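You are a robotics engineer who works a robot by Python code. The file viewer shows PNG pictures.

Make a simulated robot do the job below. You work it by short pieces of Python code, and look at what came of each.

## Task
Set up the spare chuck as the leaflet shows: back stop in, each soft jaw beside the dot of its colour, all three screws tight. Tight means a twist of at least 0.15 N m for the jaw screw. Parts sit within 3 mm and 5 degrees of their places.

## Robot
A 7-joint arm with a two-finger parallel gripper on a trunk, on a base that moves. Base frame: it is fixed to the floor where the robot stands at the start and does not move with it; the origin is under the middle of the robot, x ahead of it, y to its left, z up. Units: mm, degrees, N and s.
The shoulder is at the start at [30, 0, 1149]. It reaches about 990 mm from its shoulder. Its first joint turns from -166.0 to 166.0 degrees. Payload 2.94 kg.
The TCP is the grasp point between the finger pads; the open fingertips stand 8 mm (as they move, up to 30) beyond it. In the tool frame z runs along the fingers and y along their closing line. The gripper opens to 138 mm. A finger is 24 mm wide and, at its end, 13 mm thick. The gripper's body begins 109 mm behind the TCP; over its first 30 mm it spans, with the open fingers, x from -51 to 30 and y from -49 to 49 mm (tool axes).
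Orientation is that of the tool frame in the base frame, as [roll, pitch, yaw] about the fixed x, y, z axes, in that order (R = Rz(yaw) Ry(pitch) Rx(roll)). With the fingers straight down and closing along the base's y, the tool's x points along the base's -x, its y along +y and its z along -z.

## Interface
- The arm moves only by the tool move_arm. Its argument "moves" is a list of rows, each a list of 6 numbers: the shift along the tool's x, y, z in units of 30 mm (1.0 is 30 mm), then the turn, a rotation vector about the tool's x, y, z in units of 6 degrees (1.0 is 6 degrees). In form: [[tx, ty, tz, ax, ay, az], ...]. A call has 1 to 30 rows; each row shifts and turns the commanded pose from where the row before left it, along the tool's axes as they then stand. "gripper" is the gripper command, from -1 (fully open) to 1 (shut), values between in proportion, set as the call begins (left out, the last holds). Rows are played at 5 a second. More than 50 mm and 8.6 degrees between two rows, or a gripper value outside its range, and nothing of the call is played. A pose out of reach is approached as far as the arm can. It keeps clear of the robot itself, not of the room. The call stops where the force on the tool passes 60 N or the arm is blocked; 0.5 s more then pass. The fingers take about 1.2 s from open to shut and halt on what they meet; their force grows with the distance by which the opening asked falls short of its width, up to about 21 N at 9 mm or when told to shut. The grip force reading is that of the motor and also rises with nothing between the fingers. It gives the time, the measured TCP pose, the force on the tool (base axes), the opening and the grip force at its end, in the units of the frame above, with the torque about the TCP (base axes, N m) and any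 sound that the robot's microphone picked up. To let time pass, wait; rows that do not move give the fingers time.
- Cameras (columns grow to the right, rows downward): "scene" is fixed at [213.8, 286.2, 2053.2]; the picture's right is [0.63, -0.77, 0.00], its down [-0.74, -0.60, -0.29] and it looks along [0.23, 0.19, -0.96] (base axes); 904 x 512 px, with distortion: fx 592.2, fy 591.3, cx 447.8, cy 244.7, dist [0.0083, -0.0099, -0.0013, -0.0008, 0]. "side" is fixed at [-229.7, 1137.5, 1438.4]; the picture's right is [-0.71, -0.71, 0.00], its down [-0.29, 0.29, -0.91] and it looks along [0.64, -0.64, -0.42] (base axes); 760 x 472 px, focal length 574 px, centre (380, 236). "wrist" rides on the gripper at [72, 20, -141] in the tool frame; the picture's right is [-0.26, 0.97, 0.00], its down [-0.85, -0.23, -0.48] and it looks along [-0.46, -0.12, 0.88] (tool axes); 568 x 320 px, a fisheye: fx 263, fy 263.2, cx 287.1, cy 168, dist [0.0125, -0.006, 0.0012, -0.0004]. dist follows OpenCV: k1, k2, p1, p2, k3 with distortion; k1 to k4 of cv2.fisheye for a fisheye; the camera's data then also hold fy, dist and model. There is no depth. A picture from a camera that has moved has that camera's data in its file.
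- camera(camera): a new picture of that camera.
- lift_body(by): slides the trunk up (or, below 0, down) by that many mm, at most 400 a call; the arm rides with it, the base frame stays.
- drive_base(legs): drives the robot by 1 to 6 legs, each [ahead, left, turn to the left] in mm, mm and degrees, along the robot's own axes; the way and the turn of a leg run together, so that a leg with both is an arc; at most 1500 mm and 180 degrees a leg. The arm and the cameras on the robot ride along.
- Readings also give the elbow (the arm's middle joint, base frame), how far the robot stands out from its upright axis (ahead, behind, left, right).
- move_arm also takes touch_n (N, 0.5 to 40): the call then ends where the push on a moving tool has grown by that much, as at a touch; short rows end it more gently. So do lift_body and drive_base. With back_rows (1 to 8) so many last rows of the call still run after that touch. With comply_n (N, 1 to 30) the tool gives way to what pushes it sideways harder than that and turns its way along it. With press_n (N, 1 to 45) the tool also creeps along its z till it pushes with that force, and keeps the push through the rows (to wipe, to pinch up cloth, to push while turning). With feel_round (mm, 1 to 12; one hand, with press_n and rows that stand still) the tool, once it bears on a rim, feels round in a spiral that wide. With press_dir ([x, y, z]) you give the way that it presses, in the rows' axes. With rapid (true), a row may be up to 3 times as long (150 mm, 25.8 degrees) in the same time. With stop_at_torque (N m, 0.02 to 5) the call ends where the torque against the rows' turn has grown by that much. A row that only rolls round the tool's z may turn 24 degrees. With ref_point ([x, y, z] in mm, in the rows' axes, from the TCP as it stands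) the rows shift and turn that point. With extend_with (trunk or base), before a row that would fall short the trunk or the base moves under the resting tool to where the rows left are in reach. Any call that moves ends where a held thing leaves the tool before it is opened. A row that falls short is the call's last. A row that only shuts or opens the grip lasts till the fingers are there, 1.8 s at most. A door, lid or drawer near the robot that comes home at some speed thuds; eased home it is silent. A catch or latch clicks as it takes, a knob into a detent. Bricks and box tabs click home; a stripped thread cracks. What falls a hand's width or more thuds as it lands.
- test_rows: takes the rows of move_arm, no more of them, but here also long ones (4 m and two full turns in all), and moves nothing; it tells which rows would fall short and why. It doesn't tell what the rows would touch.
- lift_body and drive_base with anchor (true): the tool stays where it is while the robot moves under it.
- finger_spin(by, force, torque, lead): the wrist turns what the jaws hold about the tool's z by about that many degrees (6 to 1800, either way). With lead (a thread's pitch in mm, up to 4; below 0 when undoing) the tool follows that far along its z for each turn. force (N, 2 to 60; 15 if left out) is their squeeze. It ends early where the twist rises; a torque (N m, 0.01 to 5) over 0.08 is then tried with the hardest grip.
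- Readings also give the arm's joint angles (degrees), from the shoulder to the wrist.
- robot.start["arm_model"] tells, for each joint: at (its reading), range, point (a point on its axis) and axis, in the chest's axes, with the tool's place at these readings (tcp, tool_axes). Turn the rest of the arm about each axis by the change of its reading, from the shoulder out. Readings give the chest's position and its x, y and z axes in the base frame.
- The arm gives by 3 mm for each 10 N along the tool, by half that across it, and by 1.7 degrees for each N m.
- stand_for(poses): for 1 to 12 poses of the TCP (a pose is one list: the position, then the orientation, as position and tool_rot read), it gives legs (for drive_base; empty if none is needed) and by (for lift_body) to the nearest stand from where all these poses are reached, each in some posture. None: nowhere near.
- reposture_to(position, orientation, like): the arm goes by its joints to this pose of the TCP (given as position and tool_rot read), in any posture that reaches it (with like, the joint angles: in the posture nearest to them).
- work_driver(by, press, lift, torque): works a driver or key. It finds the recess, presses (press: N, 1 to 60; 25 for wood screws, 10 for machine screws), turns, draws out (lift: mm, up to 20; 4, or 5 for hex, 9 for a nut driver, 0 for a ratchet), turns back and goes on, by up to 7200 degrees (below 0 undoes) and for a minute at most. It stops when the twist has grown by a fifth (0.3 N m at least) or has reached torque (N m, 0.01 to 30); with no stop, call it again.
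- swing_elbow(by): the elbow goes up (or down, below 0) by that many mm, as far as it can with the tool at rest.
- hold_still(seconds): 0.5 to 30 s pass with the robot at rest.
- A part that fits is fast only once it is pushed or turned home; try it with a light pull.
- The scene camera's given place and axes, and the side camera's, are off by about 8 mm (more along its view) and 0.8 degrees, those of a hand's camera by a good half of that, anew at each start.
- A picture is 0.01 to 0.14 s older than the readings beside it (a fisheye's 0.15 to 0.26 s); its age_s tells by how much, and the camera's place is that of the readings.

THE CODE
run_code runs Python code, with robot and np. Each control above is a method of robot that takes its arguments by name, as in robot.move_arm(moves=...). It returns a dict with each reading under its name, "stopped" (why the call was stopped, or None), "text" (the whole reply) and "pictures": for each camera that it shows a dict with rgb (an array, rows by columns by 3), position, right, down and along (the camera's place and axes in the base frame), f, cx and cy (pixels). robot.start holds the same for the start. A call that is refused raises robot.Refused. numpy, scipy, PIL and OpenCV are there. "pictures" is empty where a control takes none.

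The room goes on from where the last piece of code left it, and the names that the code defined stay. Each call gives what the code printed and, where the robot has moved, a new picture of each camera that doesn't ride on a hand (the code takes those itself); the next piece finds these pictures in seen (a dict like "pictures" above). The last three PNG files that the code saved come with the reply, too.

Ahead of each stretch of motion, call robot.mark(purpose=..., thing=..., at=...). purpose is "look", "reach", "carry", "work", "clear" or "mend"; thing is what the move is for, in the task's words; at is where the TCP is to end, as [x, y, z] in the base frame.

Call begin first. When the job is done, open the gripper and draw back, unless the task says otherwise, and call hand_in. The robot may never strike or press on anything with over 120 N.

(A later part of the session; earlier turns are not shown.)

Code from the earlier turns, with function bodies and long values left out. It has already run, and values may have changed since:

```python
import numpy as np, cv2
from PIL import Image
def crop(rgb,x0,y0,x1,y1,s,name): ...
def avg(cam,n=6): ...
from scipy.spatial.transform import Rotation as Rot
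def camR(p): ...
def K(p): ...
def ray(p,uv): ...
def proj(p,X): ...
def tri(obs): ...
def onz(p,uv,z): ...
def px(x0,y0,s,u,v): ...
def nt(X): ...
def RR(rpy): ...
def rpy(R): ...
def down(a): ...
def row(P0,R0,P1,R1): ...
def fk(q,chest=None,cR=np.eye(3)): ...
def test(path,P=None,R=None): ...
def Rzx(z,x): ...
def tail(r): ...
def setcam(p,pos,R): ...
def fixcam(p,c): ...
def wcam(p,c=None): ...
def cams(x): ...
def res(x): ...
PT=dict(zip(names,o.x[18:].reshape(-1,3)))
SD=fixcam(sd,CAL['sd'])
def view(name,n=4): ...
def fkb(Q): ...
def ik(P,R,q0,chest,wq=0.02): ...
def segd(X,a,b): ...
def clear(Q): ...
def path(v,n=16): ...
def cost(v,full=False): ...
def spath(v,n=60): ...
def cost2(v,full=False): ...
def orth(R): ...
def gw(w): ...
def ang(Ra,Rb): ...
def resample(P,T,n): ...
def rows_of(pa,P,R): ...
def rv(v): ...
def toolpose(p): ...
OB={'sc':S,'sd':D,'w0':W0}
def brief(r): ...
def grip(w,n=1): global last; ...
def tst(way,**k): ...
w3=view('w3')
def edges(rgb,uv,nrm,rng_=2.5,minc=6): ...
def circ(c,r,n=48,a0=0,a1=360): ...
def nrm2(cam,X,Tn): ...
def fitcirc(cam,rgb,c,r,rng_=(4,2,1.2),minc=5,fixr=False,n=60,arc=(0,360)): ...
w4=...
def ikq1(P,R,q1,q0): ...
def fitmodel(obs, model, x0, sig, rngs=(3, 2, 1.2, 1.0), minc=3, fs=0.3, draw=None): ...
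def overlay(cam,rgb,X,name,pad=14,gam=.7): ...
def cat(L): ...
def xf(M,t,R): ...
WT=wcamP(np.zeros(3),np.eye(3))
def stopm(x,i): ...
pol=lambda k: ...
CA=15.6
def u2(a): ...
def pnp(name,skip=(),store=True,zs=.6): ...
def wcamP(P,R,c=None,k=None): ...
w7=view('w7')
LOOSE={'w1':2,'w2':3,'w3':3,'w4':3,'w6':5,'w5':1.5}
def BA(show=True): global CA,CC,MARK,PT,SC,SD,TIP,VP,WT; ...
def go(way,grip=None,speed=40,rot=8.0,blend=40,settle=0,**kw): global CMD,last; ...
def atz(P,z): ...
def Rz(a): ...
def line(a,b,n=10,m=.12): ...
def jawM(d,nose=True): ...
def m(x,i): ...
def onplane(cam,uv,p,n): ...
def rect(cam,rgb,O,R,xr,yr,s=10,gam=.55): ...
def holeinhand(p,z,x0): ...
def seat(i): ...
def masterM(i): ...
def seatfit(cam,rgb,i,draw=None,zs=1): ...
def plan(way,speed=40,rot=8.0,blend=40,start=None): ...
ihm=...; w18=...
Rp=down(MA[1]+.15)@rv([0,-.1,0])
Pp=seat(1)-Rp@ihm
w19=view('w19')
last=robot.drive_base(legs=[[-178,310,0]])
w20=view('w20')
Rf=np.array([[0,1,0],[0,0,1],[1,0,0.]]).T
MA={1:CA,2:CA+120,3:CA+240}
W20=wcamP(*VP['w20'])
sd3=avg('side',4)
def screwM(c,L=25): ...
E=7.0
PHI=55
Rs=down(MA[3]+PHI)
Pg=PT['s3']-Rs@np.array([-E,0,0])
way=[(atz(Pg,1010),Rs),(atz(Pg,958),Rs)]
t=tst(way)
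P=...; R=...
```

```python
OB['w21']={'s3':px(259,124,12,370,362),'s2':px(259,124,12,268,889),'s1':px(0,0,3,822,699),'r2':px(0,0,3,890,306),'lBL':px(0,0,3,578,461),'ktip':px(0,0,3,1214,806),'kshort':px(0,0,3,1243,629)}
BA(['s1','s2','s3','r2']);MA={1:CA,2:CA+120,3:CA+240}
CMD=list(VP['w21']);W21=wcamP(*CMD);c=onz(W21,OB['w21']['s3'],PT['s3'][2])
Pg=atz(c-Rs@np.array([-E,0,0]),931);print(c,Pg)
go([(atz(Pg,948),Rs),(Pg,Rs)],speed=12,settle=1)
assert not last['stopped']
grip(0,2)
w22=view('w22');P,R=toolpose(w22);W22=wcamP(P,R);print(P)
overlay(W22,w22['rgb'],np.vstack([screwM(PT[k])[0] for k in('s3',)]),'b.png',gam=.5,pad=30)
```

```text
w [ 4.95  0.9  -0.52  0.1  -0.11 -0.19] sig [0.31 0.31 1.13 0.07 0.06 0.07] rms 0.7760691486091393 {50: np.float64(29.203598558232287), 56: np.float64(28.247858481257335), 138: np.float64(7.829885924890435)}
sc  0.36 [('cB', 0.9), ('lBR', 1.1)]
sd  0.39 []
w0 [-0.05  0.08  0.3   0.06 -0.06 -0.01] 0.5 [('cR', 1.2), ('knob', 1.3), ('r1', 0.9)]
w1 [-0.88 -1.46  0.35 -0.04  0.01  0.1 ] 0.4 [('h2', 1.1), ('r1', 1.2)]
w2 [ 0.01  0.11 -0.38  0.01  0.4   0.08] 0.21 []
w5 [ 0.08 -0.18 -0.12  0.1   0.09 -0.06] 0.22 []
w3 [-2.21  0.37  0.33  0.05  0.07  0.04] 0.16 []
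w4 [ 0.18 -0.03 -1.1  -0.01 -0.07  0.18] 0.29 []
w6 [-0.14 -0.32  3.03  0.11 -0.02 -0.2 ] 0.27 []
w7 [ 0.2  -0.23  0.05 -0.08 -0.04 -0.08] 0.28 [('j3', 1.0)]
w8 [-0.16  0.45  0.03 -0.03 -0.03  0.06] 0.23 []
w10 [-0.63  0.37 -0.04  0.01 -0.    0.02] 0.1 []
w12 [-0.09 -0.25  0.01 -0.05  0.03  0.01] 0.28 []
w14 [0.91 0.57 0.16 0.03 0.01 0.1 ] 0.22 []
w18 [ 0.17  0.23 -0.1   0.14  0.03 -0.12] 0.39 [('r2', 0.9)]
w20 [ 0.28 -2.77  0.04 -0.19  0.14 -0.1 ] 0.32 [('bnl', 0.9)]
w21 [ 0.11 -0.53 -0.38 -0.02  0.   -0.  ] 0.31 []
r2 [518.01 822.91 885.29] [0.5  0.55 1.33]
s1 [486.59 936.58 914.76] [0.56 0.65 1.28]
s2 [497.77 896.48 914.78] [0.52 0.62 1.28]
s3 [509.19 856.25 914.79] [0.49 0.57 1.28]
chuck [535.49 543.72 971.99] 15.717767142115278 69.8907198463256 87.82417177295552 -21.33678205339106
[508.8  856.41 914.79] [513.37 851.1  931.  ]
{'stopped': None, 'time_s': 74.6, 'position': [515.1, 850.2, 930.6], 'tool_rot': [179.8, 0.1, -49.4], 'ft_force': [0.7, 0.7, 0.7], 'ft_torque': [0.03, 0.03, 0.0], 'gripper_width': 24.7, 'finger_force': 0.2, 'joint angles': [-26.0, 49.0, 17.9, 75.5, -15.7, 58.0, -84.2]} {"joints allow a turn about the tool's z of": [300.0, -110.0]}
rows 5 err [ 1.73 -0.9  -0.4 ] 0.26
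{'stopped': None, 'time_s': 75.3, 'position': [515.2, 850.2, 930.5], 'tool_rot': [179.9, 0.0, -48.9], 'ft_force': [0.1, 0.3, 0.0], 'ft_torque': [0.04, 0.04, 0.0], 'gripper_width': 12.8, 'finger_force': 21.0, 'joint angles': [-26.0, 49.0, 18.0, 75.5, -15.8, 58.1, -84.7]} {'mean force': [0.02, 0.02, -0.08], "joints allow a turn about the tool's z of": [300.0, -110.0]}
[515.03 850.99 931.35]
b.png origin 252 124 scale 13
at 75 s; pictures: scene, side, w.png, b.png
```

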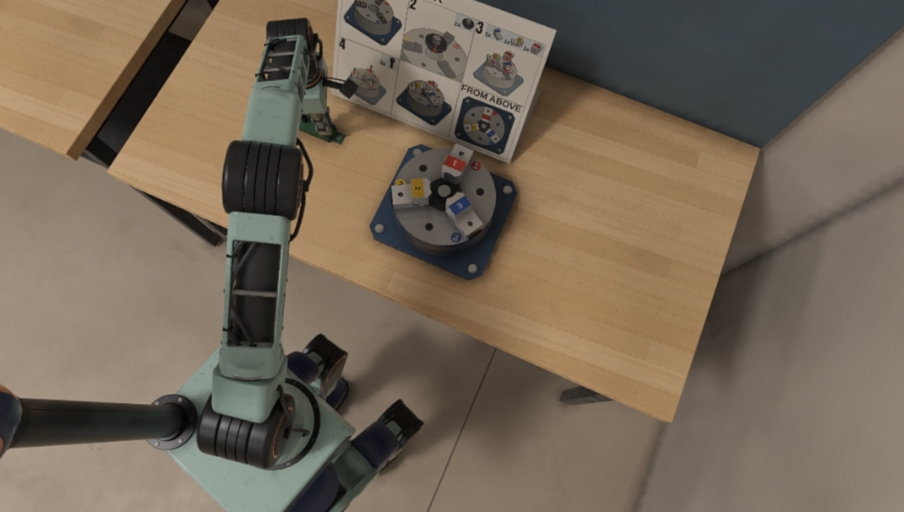

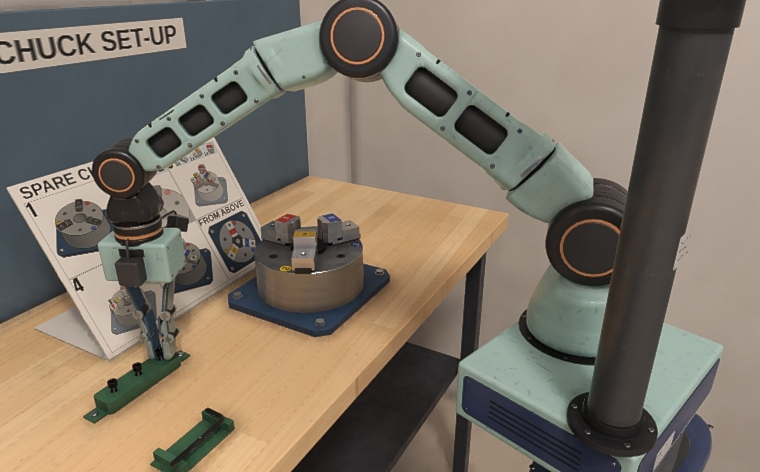

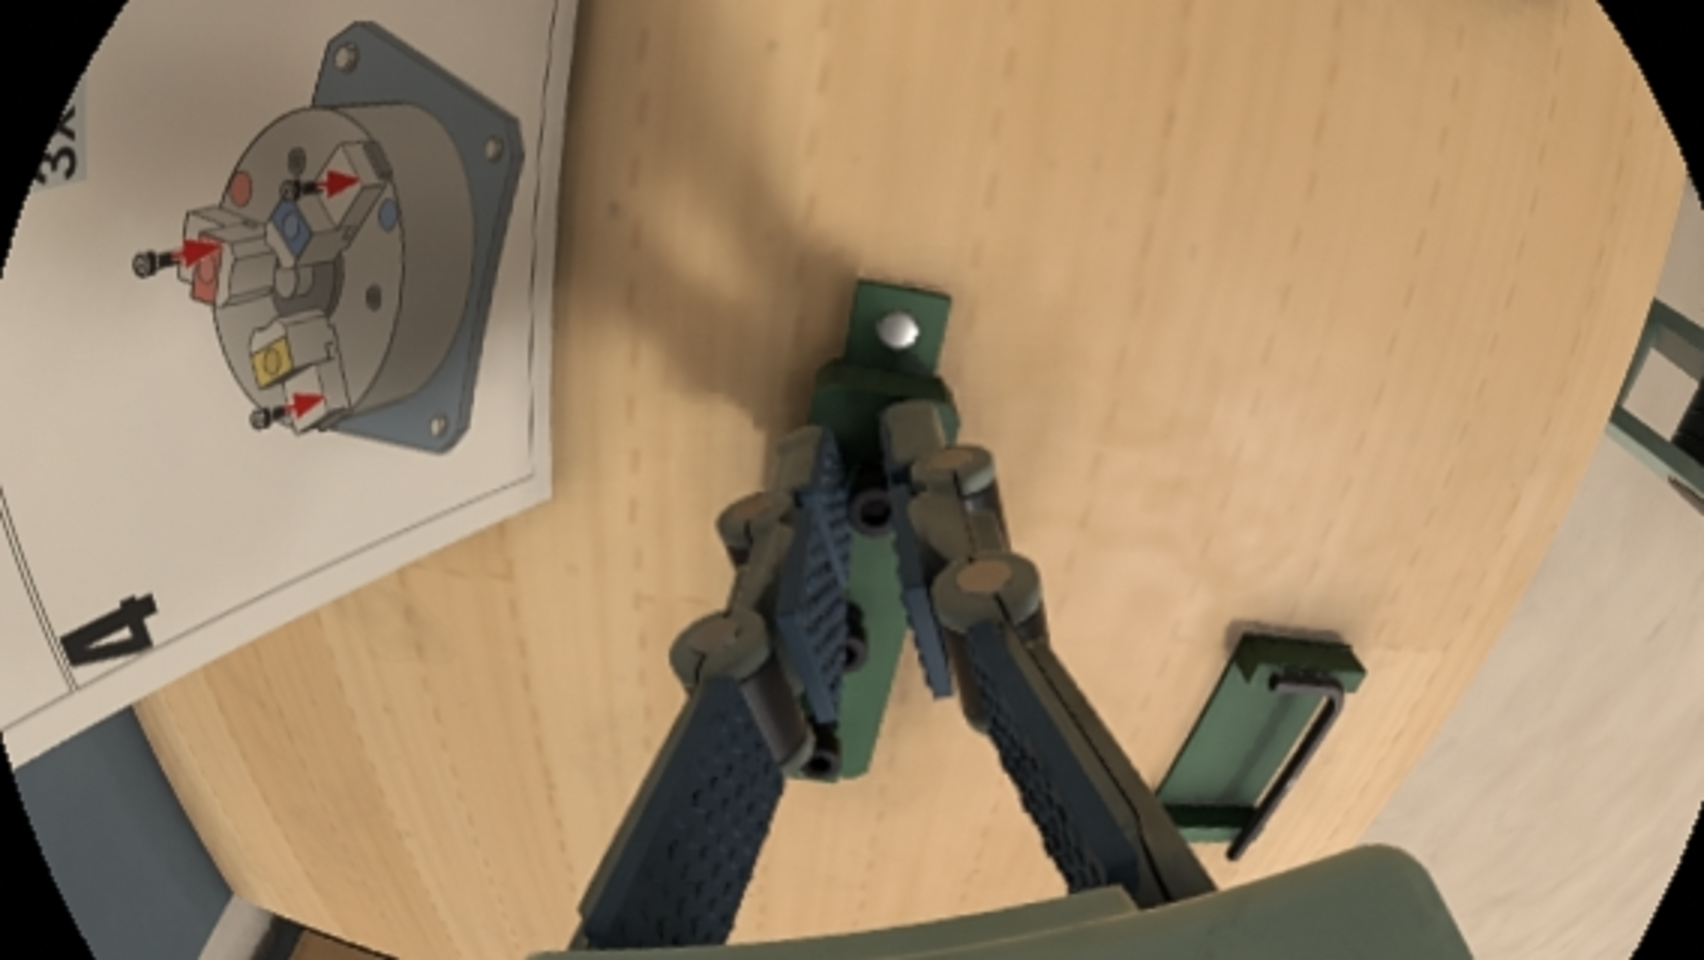

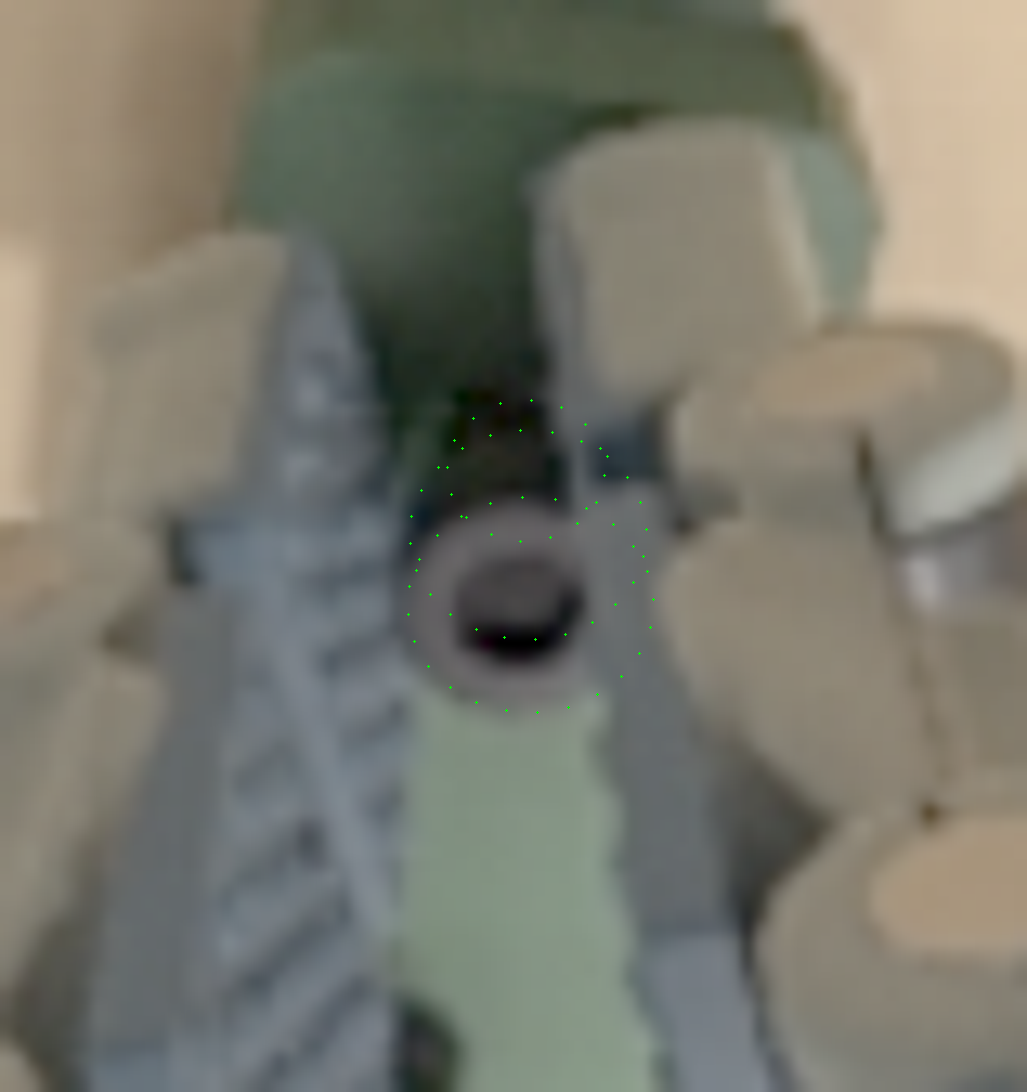

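```python
hz=931.1-PT['s3'][2];sh=onz(WT,px(252,124,13,521,608),hz);print(sh)
tip=np.array([sh[0],0,hz+33])
CMD=[P,R];Pp=seat(3)-Rs@tip
way=[(atz(P,985),R),(np.array([517,720,1088]),Rs),(atz(Pp,1088),Rs),(Pp+[0,0,6],Rs)];t=tst(way);print(t)
if 'every' in t:
    robot.mark(purpose='carry',thing='jaw screw',at=list(Pp-[0,0,18]))
    go(way,settle=2,blend=25)
    w23=view('w23');P,R=pnp('w23');W23=wcamP(P,R)
    print('tip err',Rs.T@(P+R@tip-seat(3)),'rot',np.degrees(Rot.from_matrix(Rs.T@R).as_rotvec()))
    def screwT(sh,L=25): return cat([circ(sh,6.5,24),circ(sh+[0,0,8+L],4,24)])
    overlay(W23,w23['rgb'],np.vstack([xf(screwT(sh),P,R)[0],circ(seat(3),5,24)[0]]),'a.png',gam=.6,pad=30)
    s_=avg('side',4);overlay(SD,s_['rgb'],np.vstack([xf(screwT(sh),P,R)[0][::3],circ(seat(3),5,8)[0]]),'b.png',gam=.7,pad=25)
```

```text
[-7.57  0.46 16.31]
every row is in reach
{'stopped': None, 'time_s': 78.7, 'position': [517.7, 458.5, 1054.4], 'tool_rot': [-180.0, -0.3, -49.3], 'ft_force': [-0.2, 0.0, -0.7], 'ft_torque': [0.01, -0.02, 0.01], 'gripper_width': 12.8, 'finger_force': 20.8, 'joint angles': [15.9, 22.2, 15.3, 98.3, -6.8, 60.1, -129.0]} {'mean force': [0.67, -0.38, -0.8], "joints allow a turn about the tool's z of": [350.0, -80.0]}
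rows 16 err [-2.5  -0.02 -0.9 ] 0.3
pnp ['A', 'B', 'd1'] corr [ 0.4  -0.22  0.23 -0.   -0.05 -0.  ] res px 0.0912 TCP [ 518.11  459.32 1055.17]
tip err [-1.76  0.99 -5.84] rot [0.05 0.24 0.1 ]
a.png origin 252 110 scale 11
b.png origin 319 179 scale 14
at 79 s; pictures: scene, side, w.png, a.png, b.png
```

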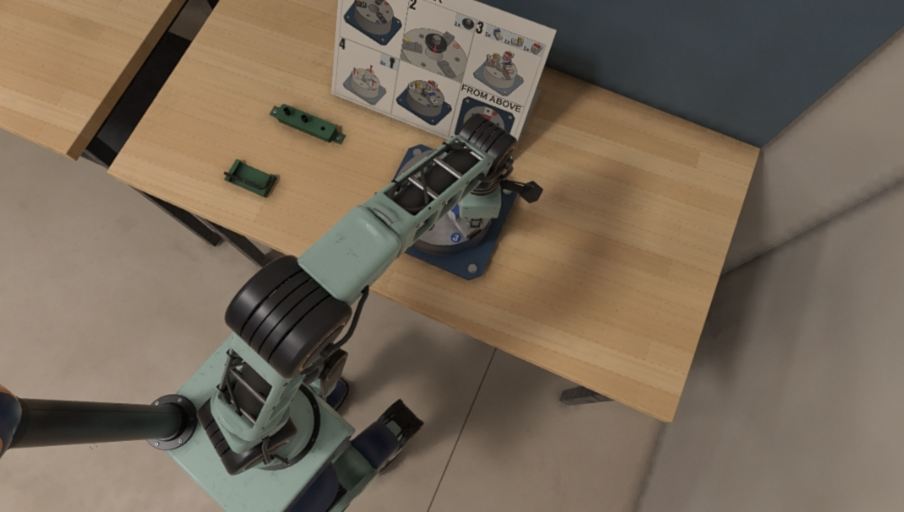

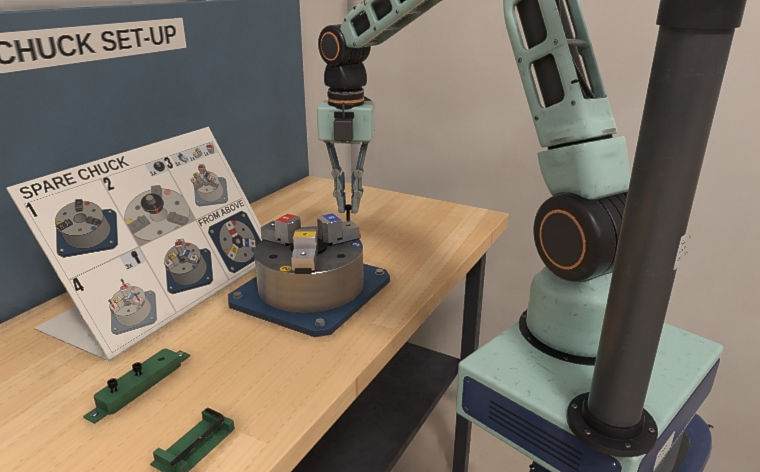

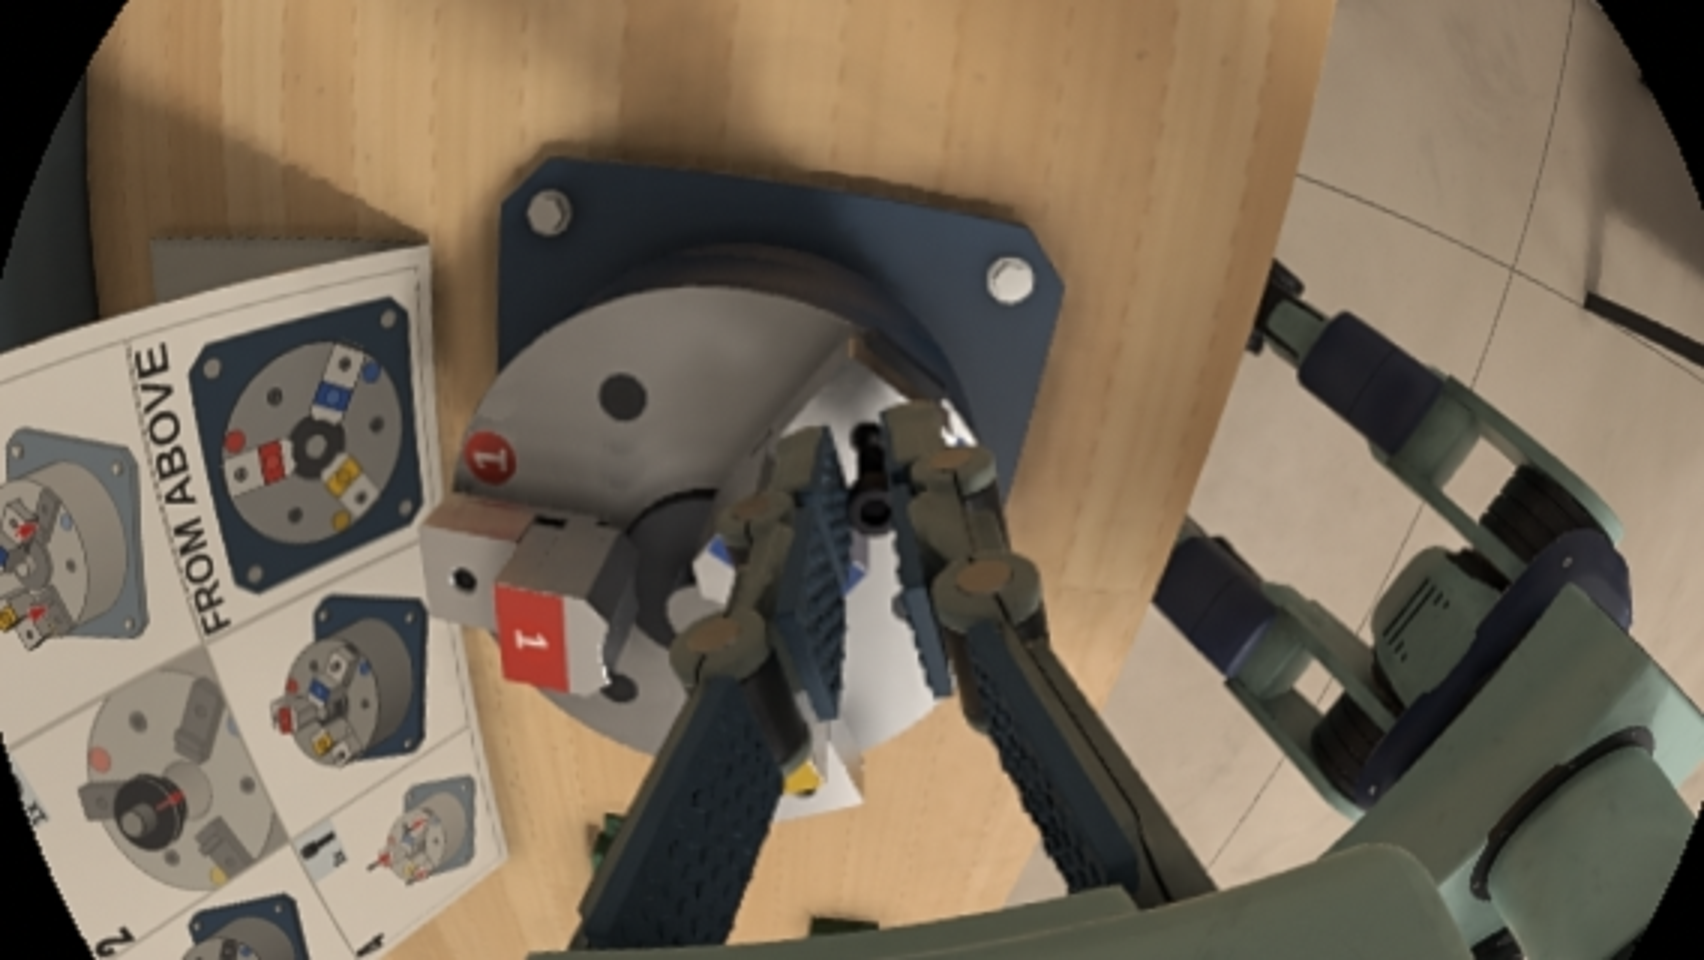

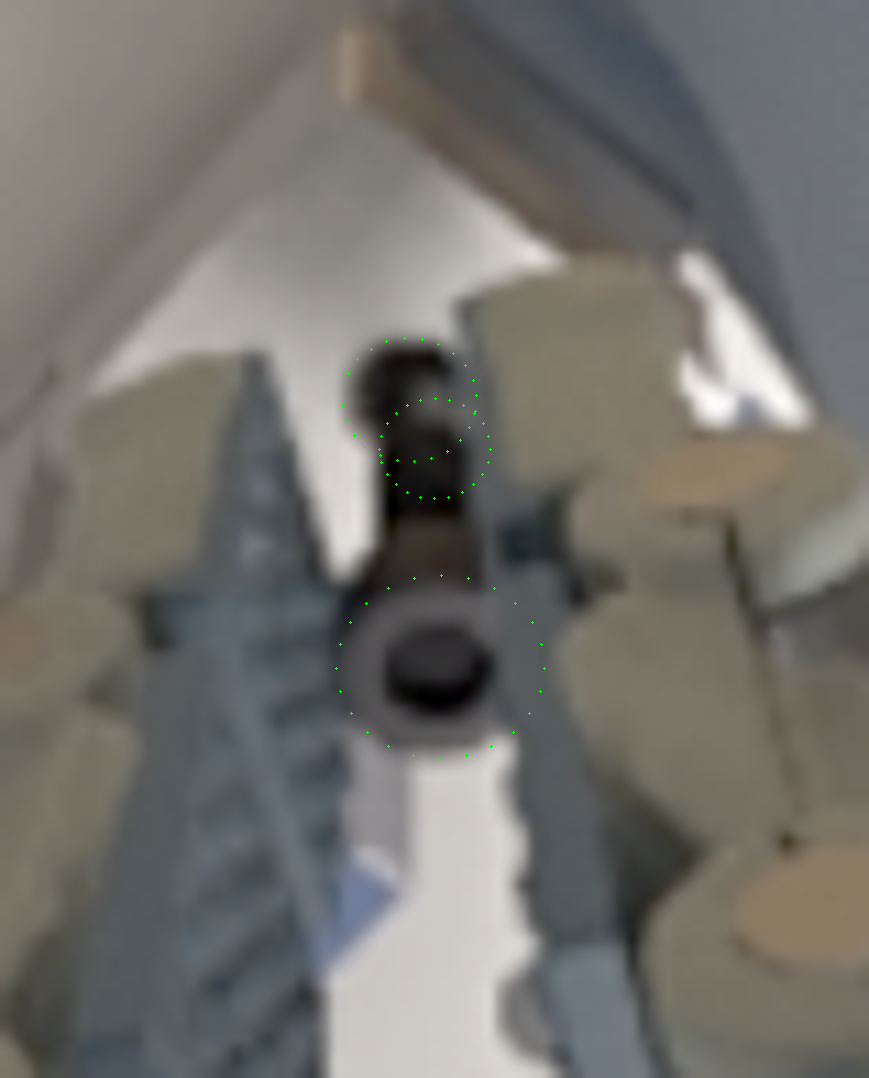

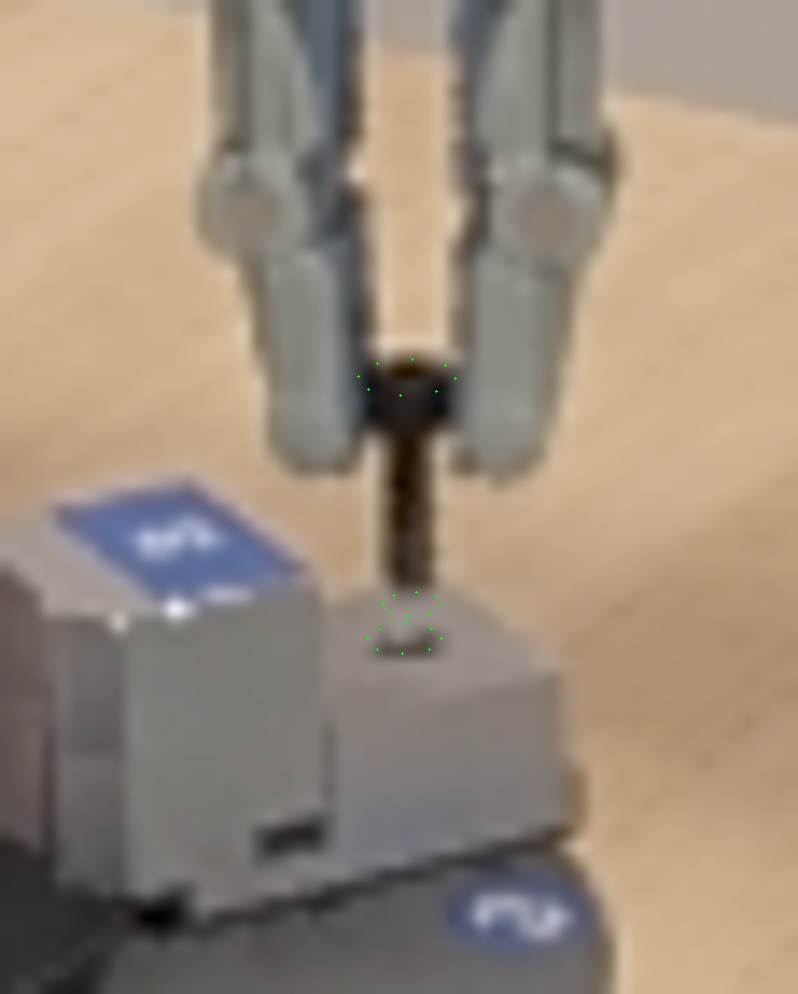

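```python
CMD=[P,R];AX=np.array([-7.4,.3,0]);Pp=seat(3)-Rs@AX
go([(atz(Pp,1051),Rs),(atz(Pp,1031),Rs)],speed=4,blend=1,touch_n=4,settle=1)
w24=view('w24');P,R=pnp('w24',store=False);W24=wcamP(P,R);print('axis err',Rs.T@(P+R@(AX+[0,0,20])-seat(3)))
def closeup(p,name='a.png',i=None):
    im=(255*(p['rgb']/255.)**.6).astype(np.uint8);a=cv2.resize(im[105:205,245:335],None,fx=9,fy=9,interpolation=cv2.INTER_CUBIC)
    s_=avg('side',3);u,v=proj(SD,seat(i)+[0,0,8]).round().astype(int);b=cv2.resize((255*(s_['rgb'][v-30:v+30,u-25:u+25]/255.)**.7).astype(np.uint8),None,fx=15,fy=15,interpolation=cv2.INTER_CUBIC)
    Image.fromarray(np.hstack([a,b])).save(name);p['side']=s_['rgb']
closeup(w24,i=3)
```

```text
{'stopped': None, 'time_s': 80.8, 'position': [520.4, 458.6, 1031.6], 'tool_rot': [-179.8, 0.2, -49.6], 'ft_force': [-0.2, 1.1, -0.5], 'ft_torque': [-0.02, -0.01, 0.01], 'gripper_width': 12.8, 'finger_force': 20.8, 'joint angles': [14.3, 24.3, 13.1, 99.1, -6.0, 57.3, -129.8]} {"joints allow a turn about the tool's z of": [350.0, -80.0]}
rows 9 err [ 0.09 -0.24  0.6 ] 0.43
pnp ['B', 'd1'] corr [ 0.71  0.01 -0.02  0.    0.01  0.01] res px 0.0144 TCP [ 521.1   458.39 1031.79]
axis err [  0.79  -0.4  -11.82]
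at 81 s; pictures: scene, side, w.png, a.png
```

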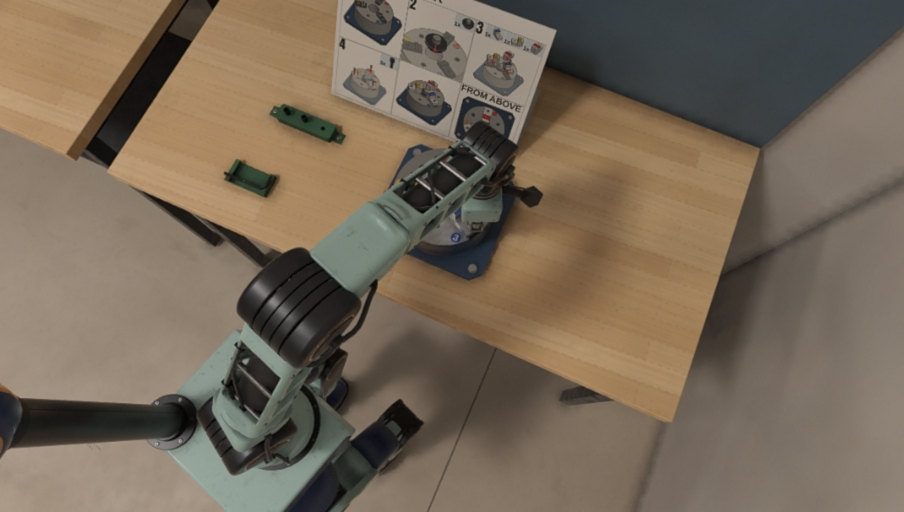

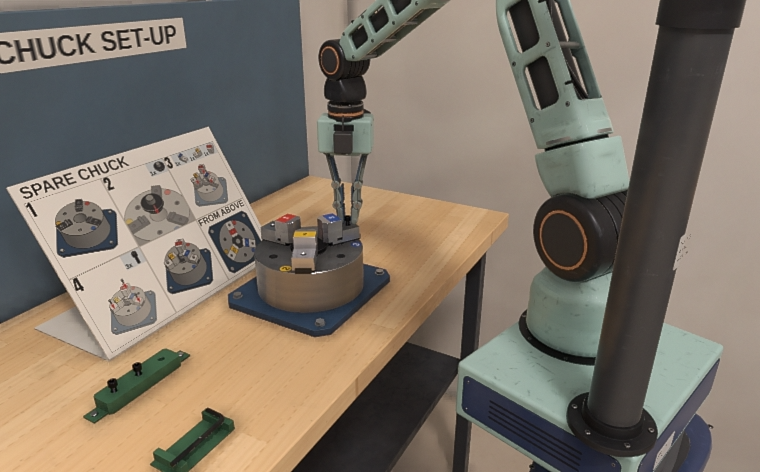

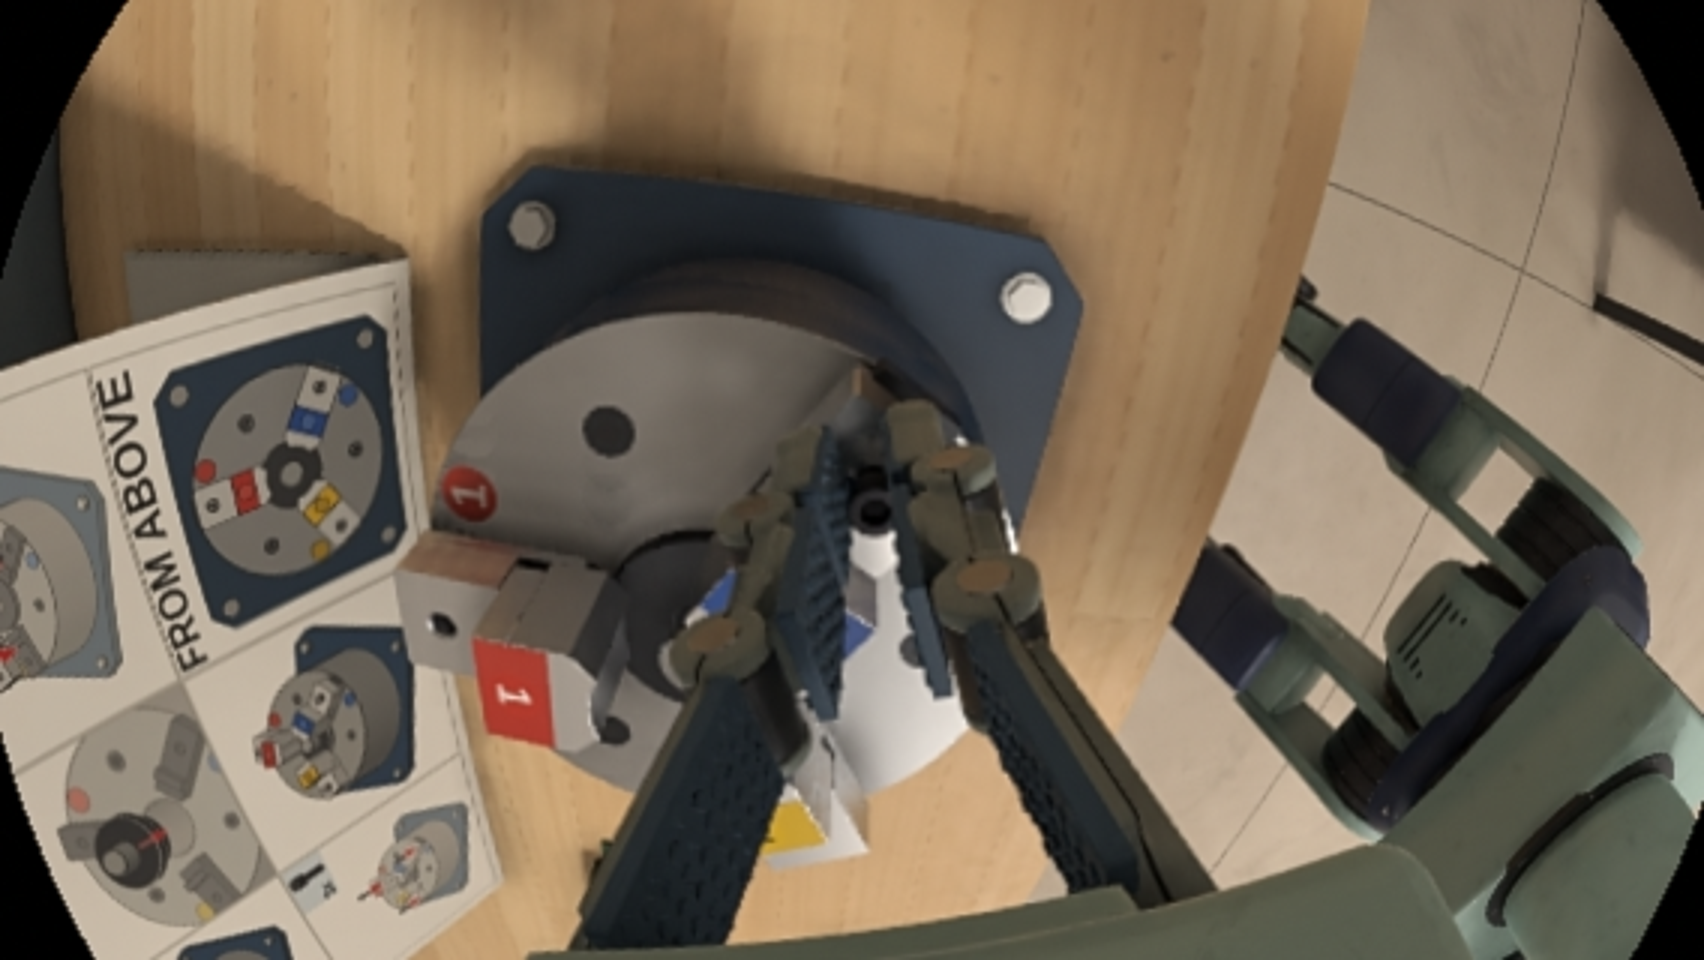

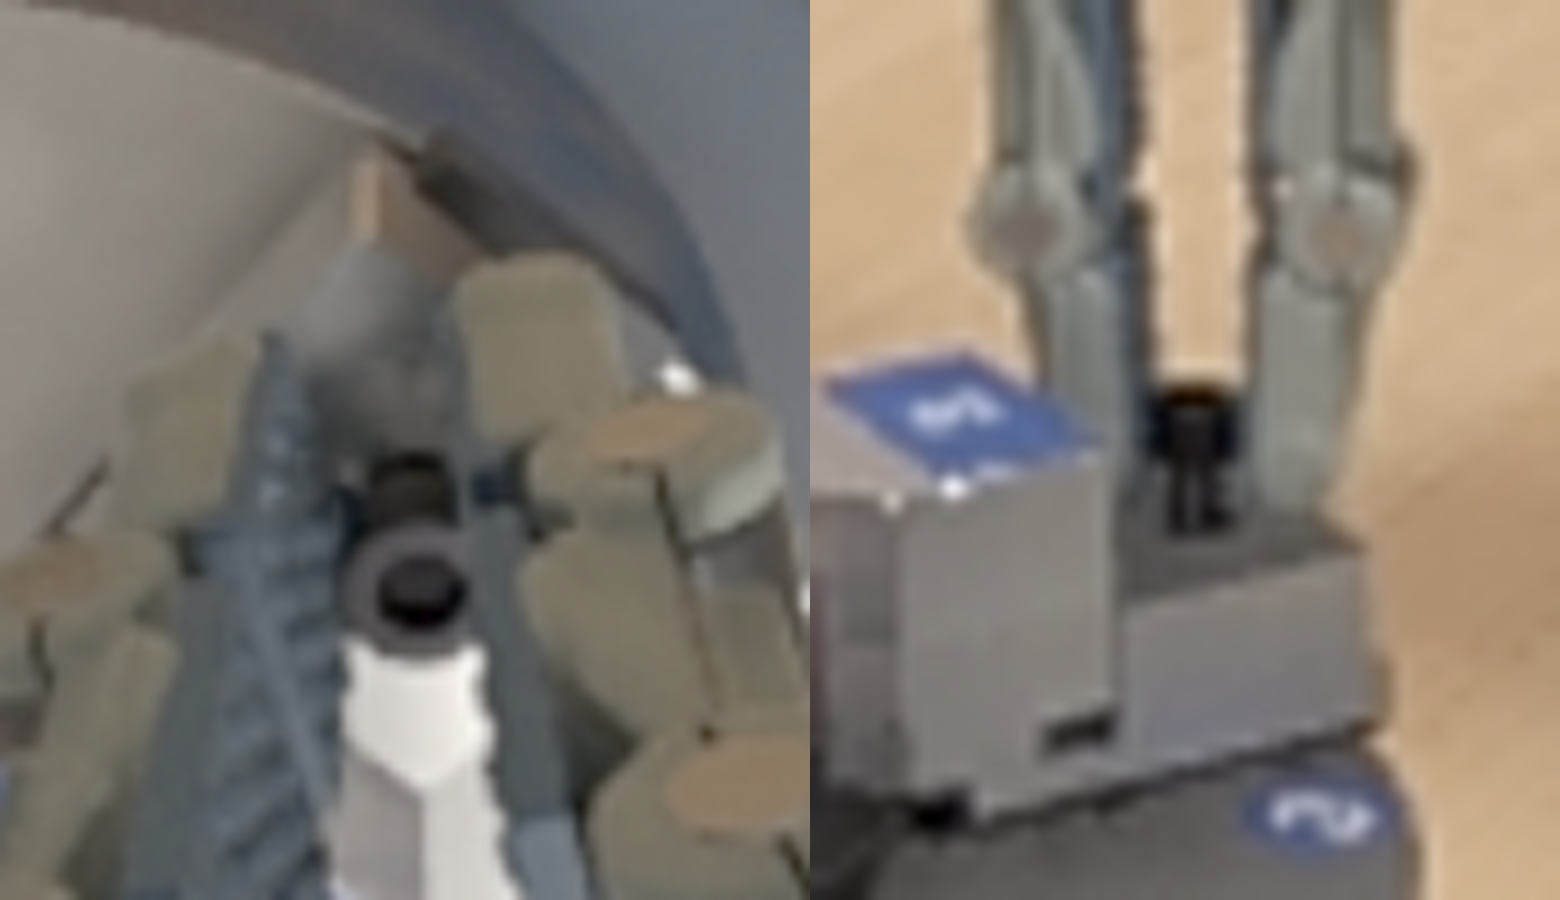

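```python
robot.mark(purpose='work',thing='jaw screw',at=[520,459,1030.6])
CMD=[P,R]
go([(P+Rs@np.array([-.6,.3,1.2]),Rs)],grip=16.5,settle=2)
w25=view('w25');P,R=pnp('w25',store=False);print('axis err',Rs.T@(P+R@(AX+[0,0,20])-seat(3)))
closeup(w25,i=3)
```

```text
{'stopped': None, 'time_s': 81.6, 'position': [520.5, 459.0, 1029.5], 'tool_rot': [-179.8, -0.1, -49.1], 'ft_force': [-1.2, -1.0, 0.2], 'ft_torque': [0.03, 0.01, 0.01], 'gripper_width': 16.4, 'finger_force': 0.0, 'joint angles': [14.1, 24.1, 13.1, 99.6, -6.4, 56.9, -129.7]} {'mean force': [-0.11, -0.38, 0.13], "joints allow a turn about the tool's z of": [350.0, -80.0]}
rows 3 err [ 0.02  0.35 -1.09] 0.28
pnp ['C', 'B', 'd1'] corr [ 0.13  0.66  0.53  0.01 -0.02 -0.04] res px 0.054 TCP [ 520.05  459.33 1030.86]
axis err [ -0.49  -0.15 -10.84]
at 82 s; pictures: scene, side, w.png, a.png
```

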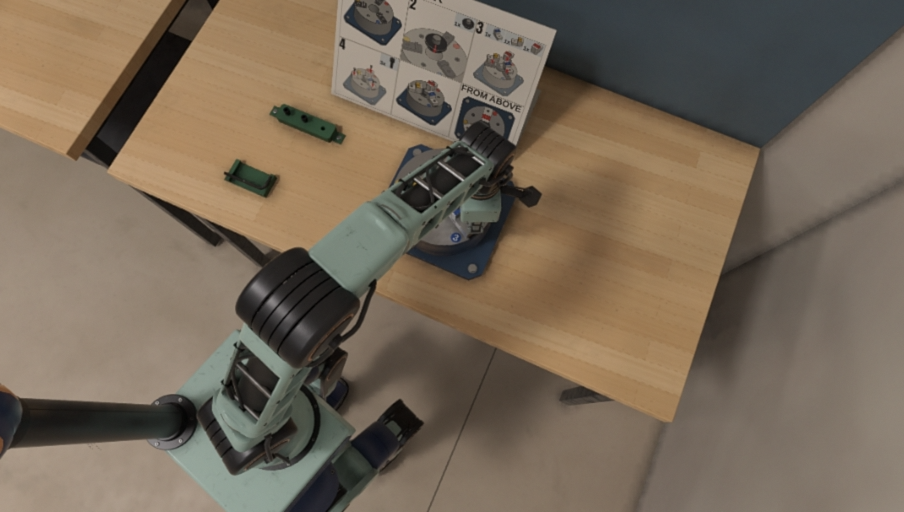

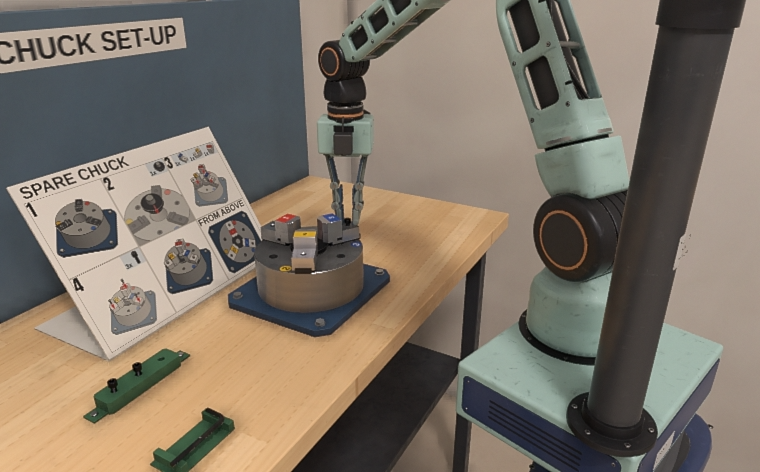

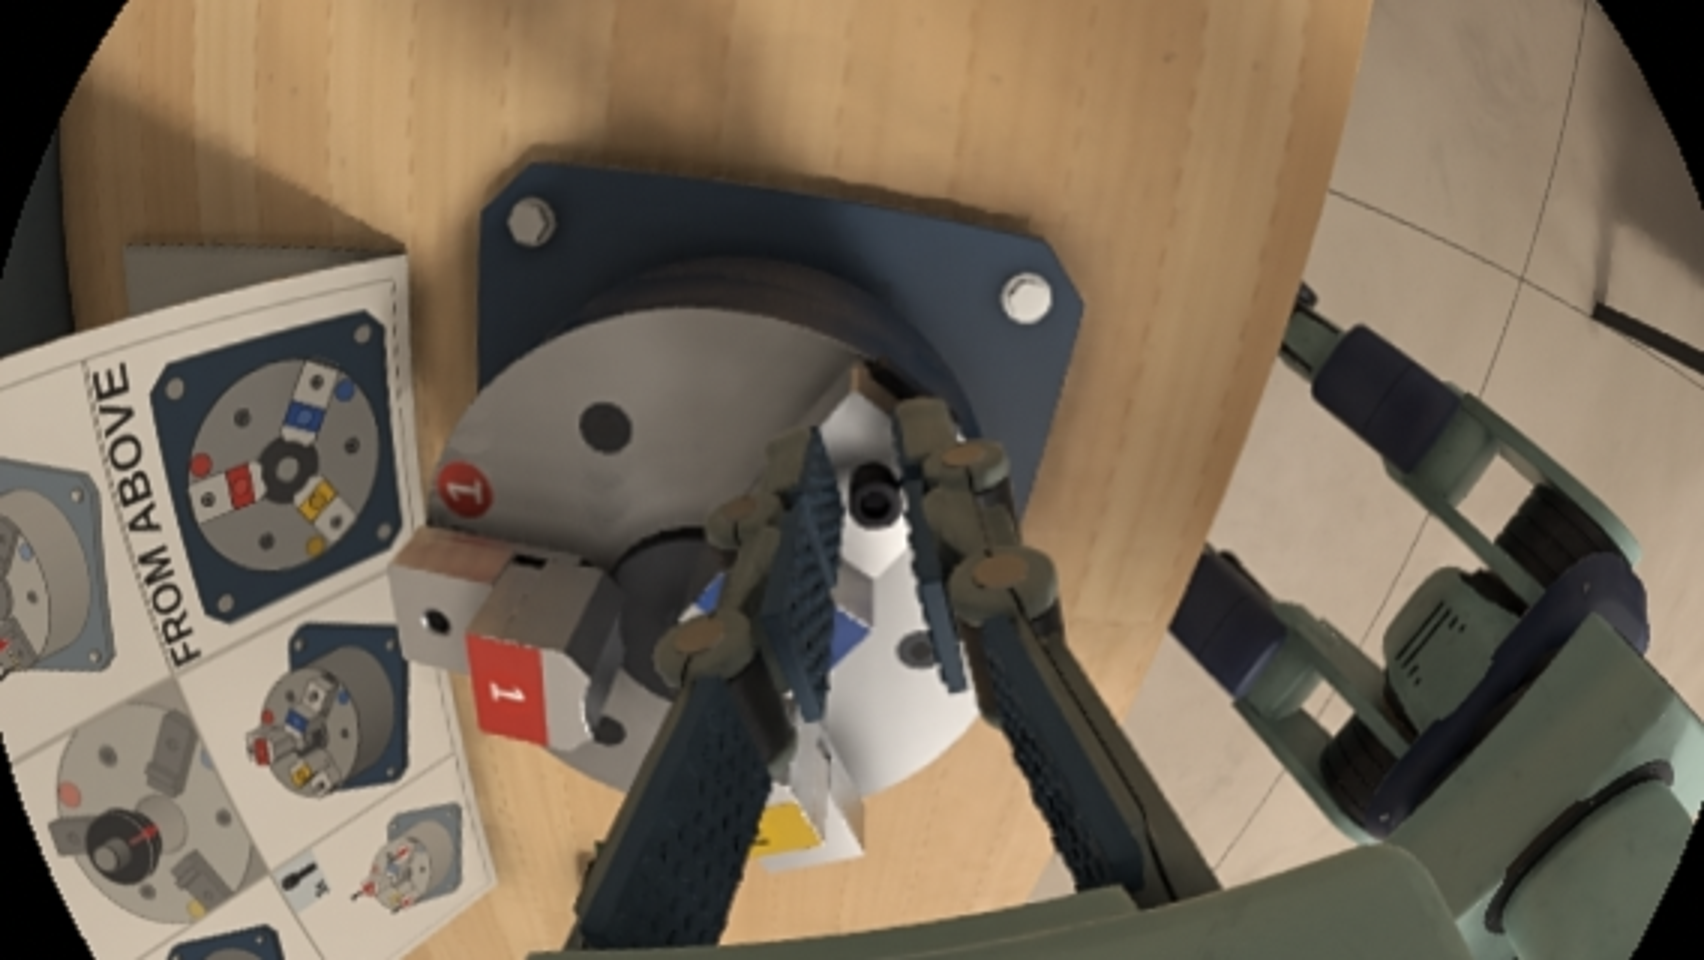

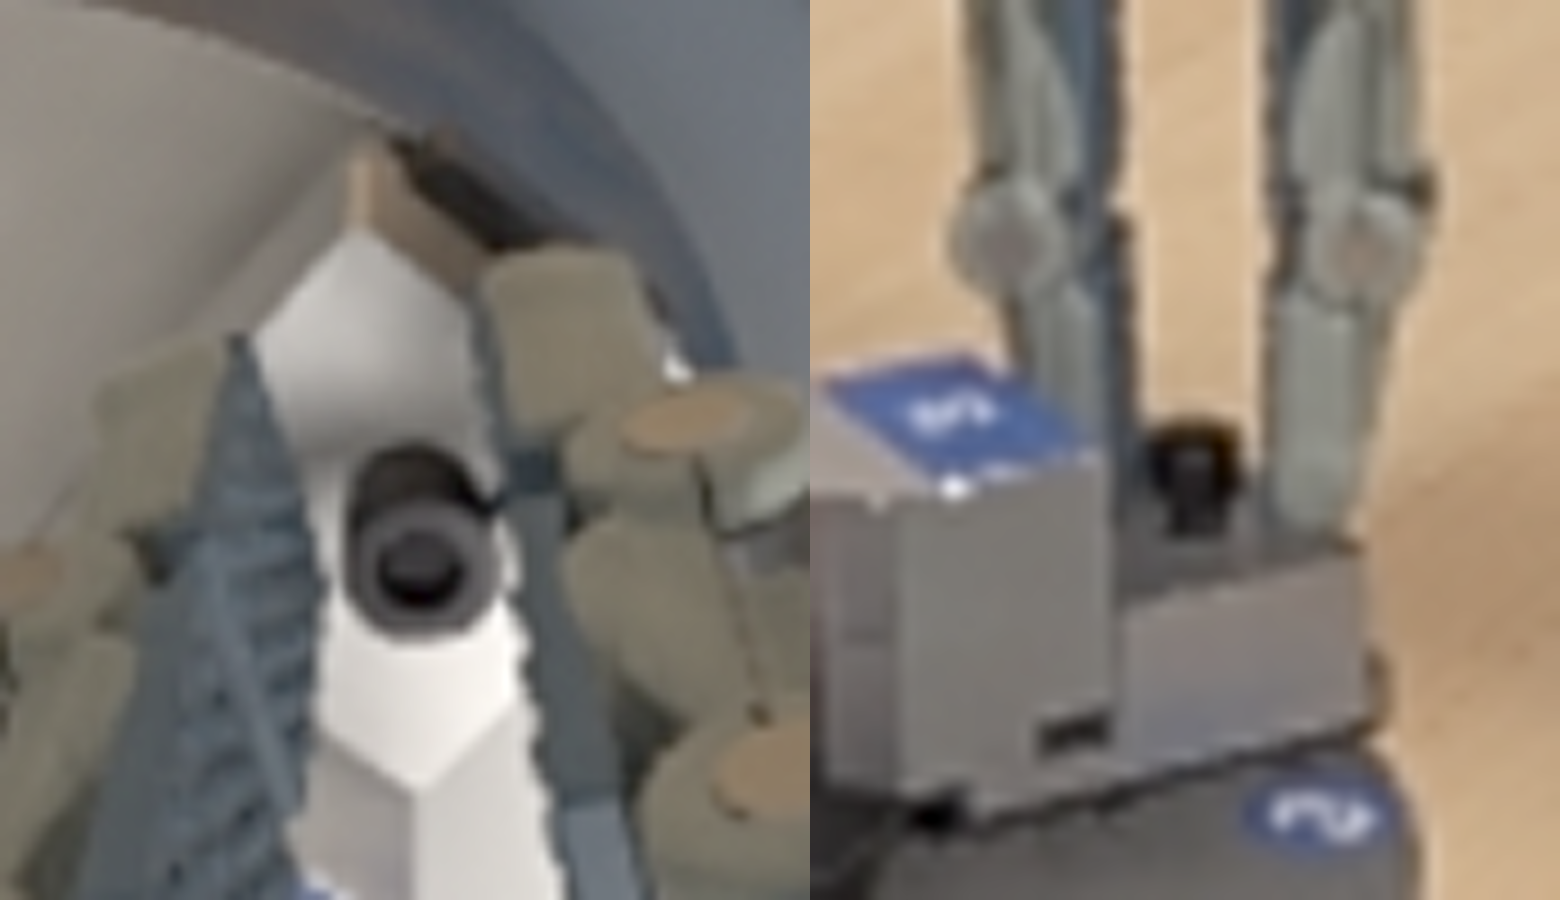

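```python
def turn(deg,dz,ax,step=8.5,dxy=(0,0),settle=0,**kw):
    # turn about the vertical axis at tool point ax; dxy: extra shift in the starting tool axes
    global last
    n=int(np.ceil(abs(deg)/step));pa=[]
    for k in range(1,n+1):
        Rk=Rz(deg*k/n);pa.append((ax-Rk@ax+np.array([dxy[0]*min(1,k/2),dxy[1]*min(1,k/2),dz*min(1,k/3)]),Rk))
    last=robot.move_arm(moves=rows_of(pa,np.zeros(3),np.eye(3))+[[0]*6]*settle,**kw);short(last);return last
def short(r): print(r['time_s'],r['position'],'yaw',r['tool_rot'][2],'F',r.get('mean force',r['ft_force']),'T',r['ft_torque'],'w',r['gripper_width'],r['finger_force'],'|',r['stopped'],{k:v for k,v in r.items() if k not in robot.start and 'joints' not in k and 'mean' not in k and 'stopped' not in k})
def sq(w,n=1):
    global last
    last=robot.move_arm(moves=[[0]*6]*n,gripper=gw(w));short(last)
NV=[26]
def look(i,name='a.png'):
    n='w%d'%NV[0];NV[0]+=1;p=view(n);P,R=pnp(n,store=False);ax=R.T@(seat(i)+[0,0,6]-P)
    print('axis in tool',ax,'phi',round((np.degrees(np.arctan2(R[1,0],R[0,0]))-MA[i]+90)%180-90,1),'tilt',np.degrees(R[:2,2]))
    if name: closeup(p,name,i)
    return p,P,R,ax
AX=np.array([-6.9,.4,0])
sq(0)
turn(110,.9,AX,stop_at_torque=.1,settle=2)
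p,P,R,ax=look(3)
```

```text
82.1 [520.5, 459.0, 1029.5] yaw -49.2 F [-0.11, -0.02, 0.0] T [-0.03, 0.01, 0.02] w 13.2 20.7 | None {}
85.3 [508.2, 461.3, 1029.9] yaw -159.0 F [-0.82, 2.17, -0.07] T [0.05, -0.02, 0.0] w 13.1 20.7 | None {}
pnp ['C', 'd3'] corr [ 0.3   0.26 -0.25  0.01 -0.01 -0.  ] res px 0.0372 TCP [ 508.36  461.47 1029.96]
axis in tool [-7.47  0.15 23.95] phi -54.7 tilt [-0.06 -0.11]
at 85 s; pictures: scene, side, w.png, a.png
```

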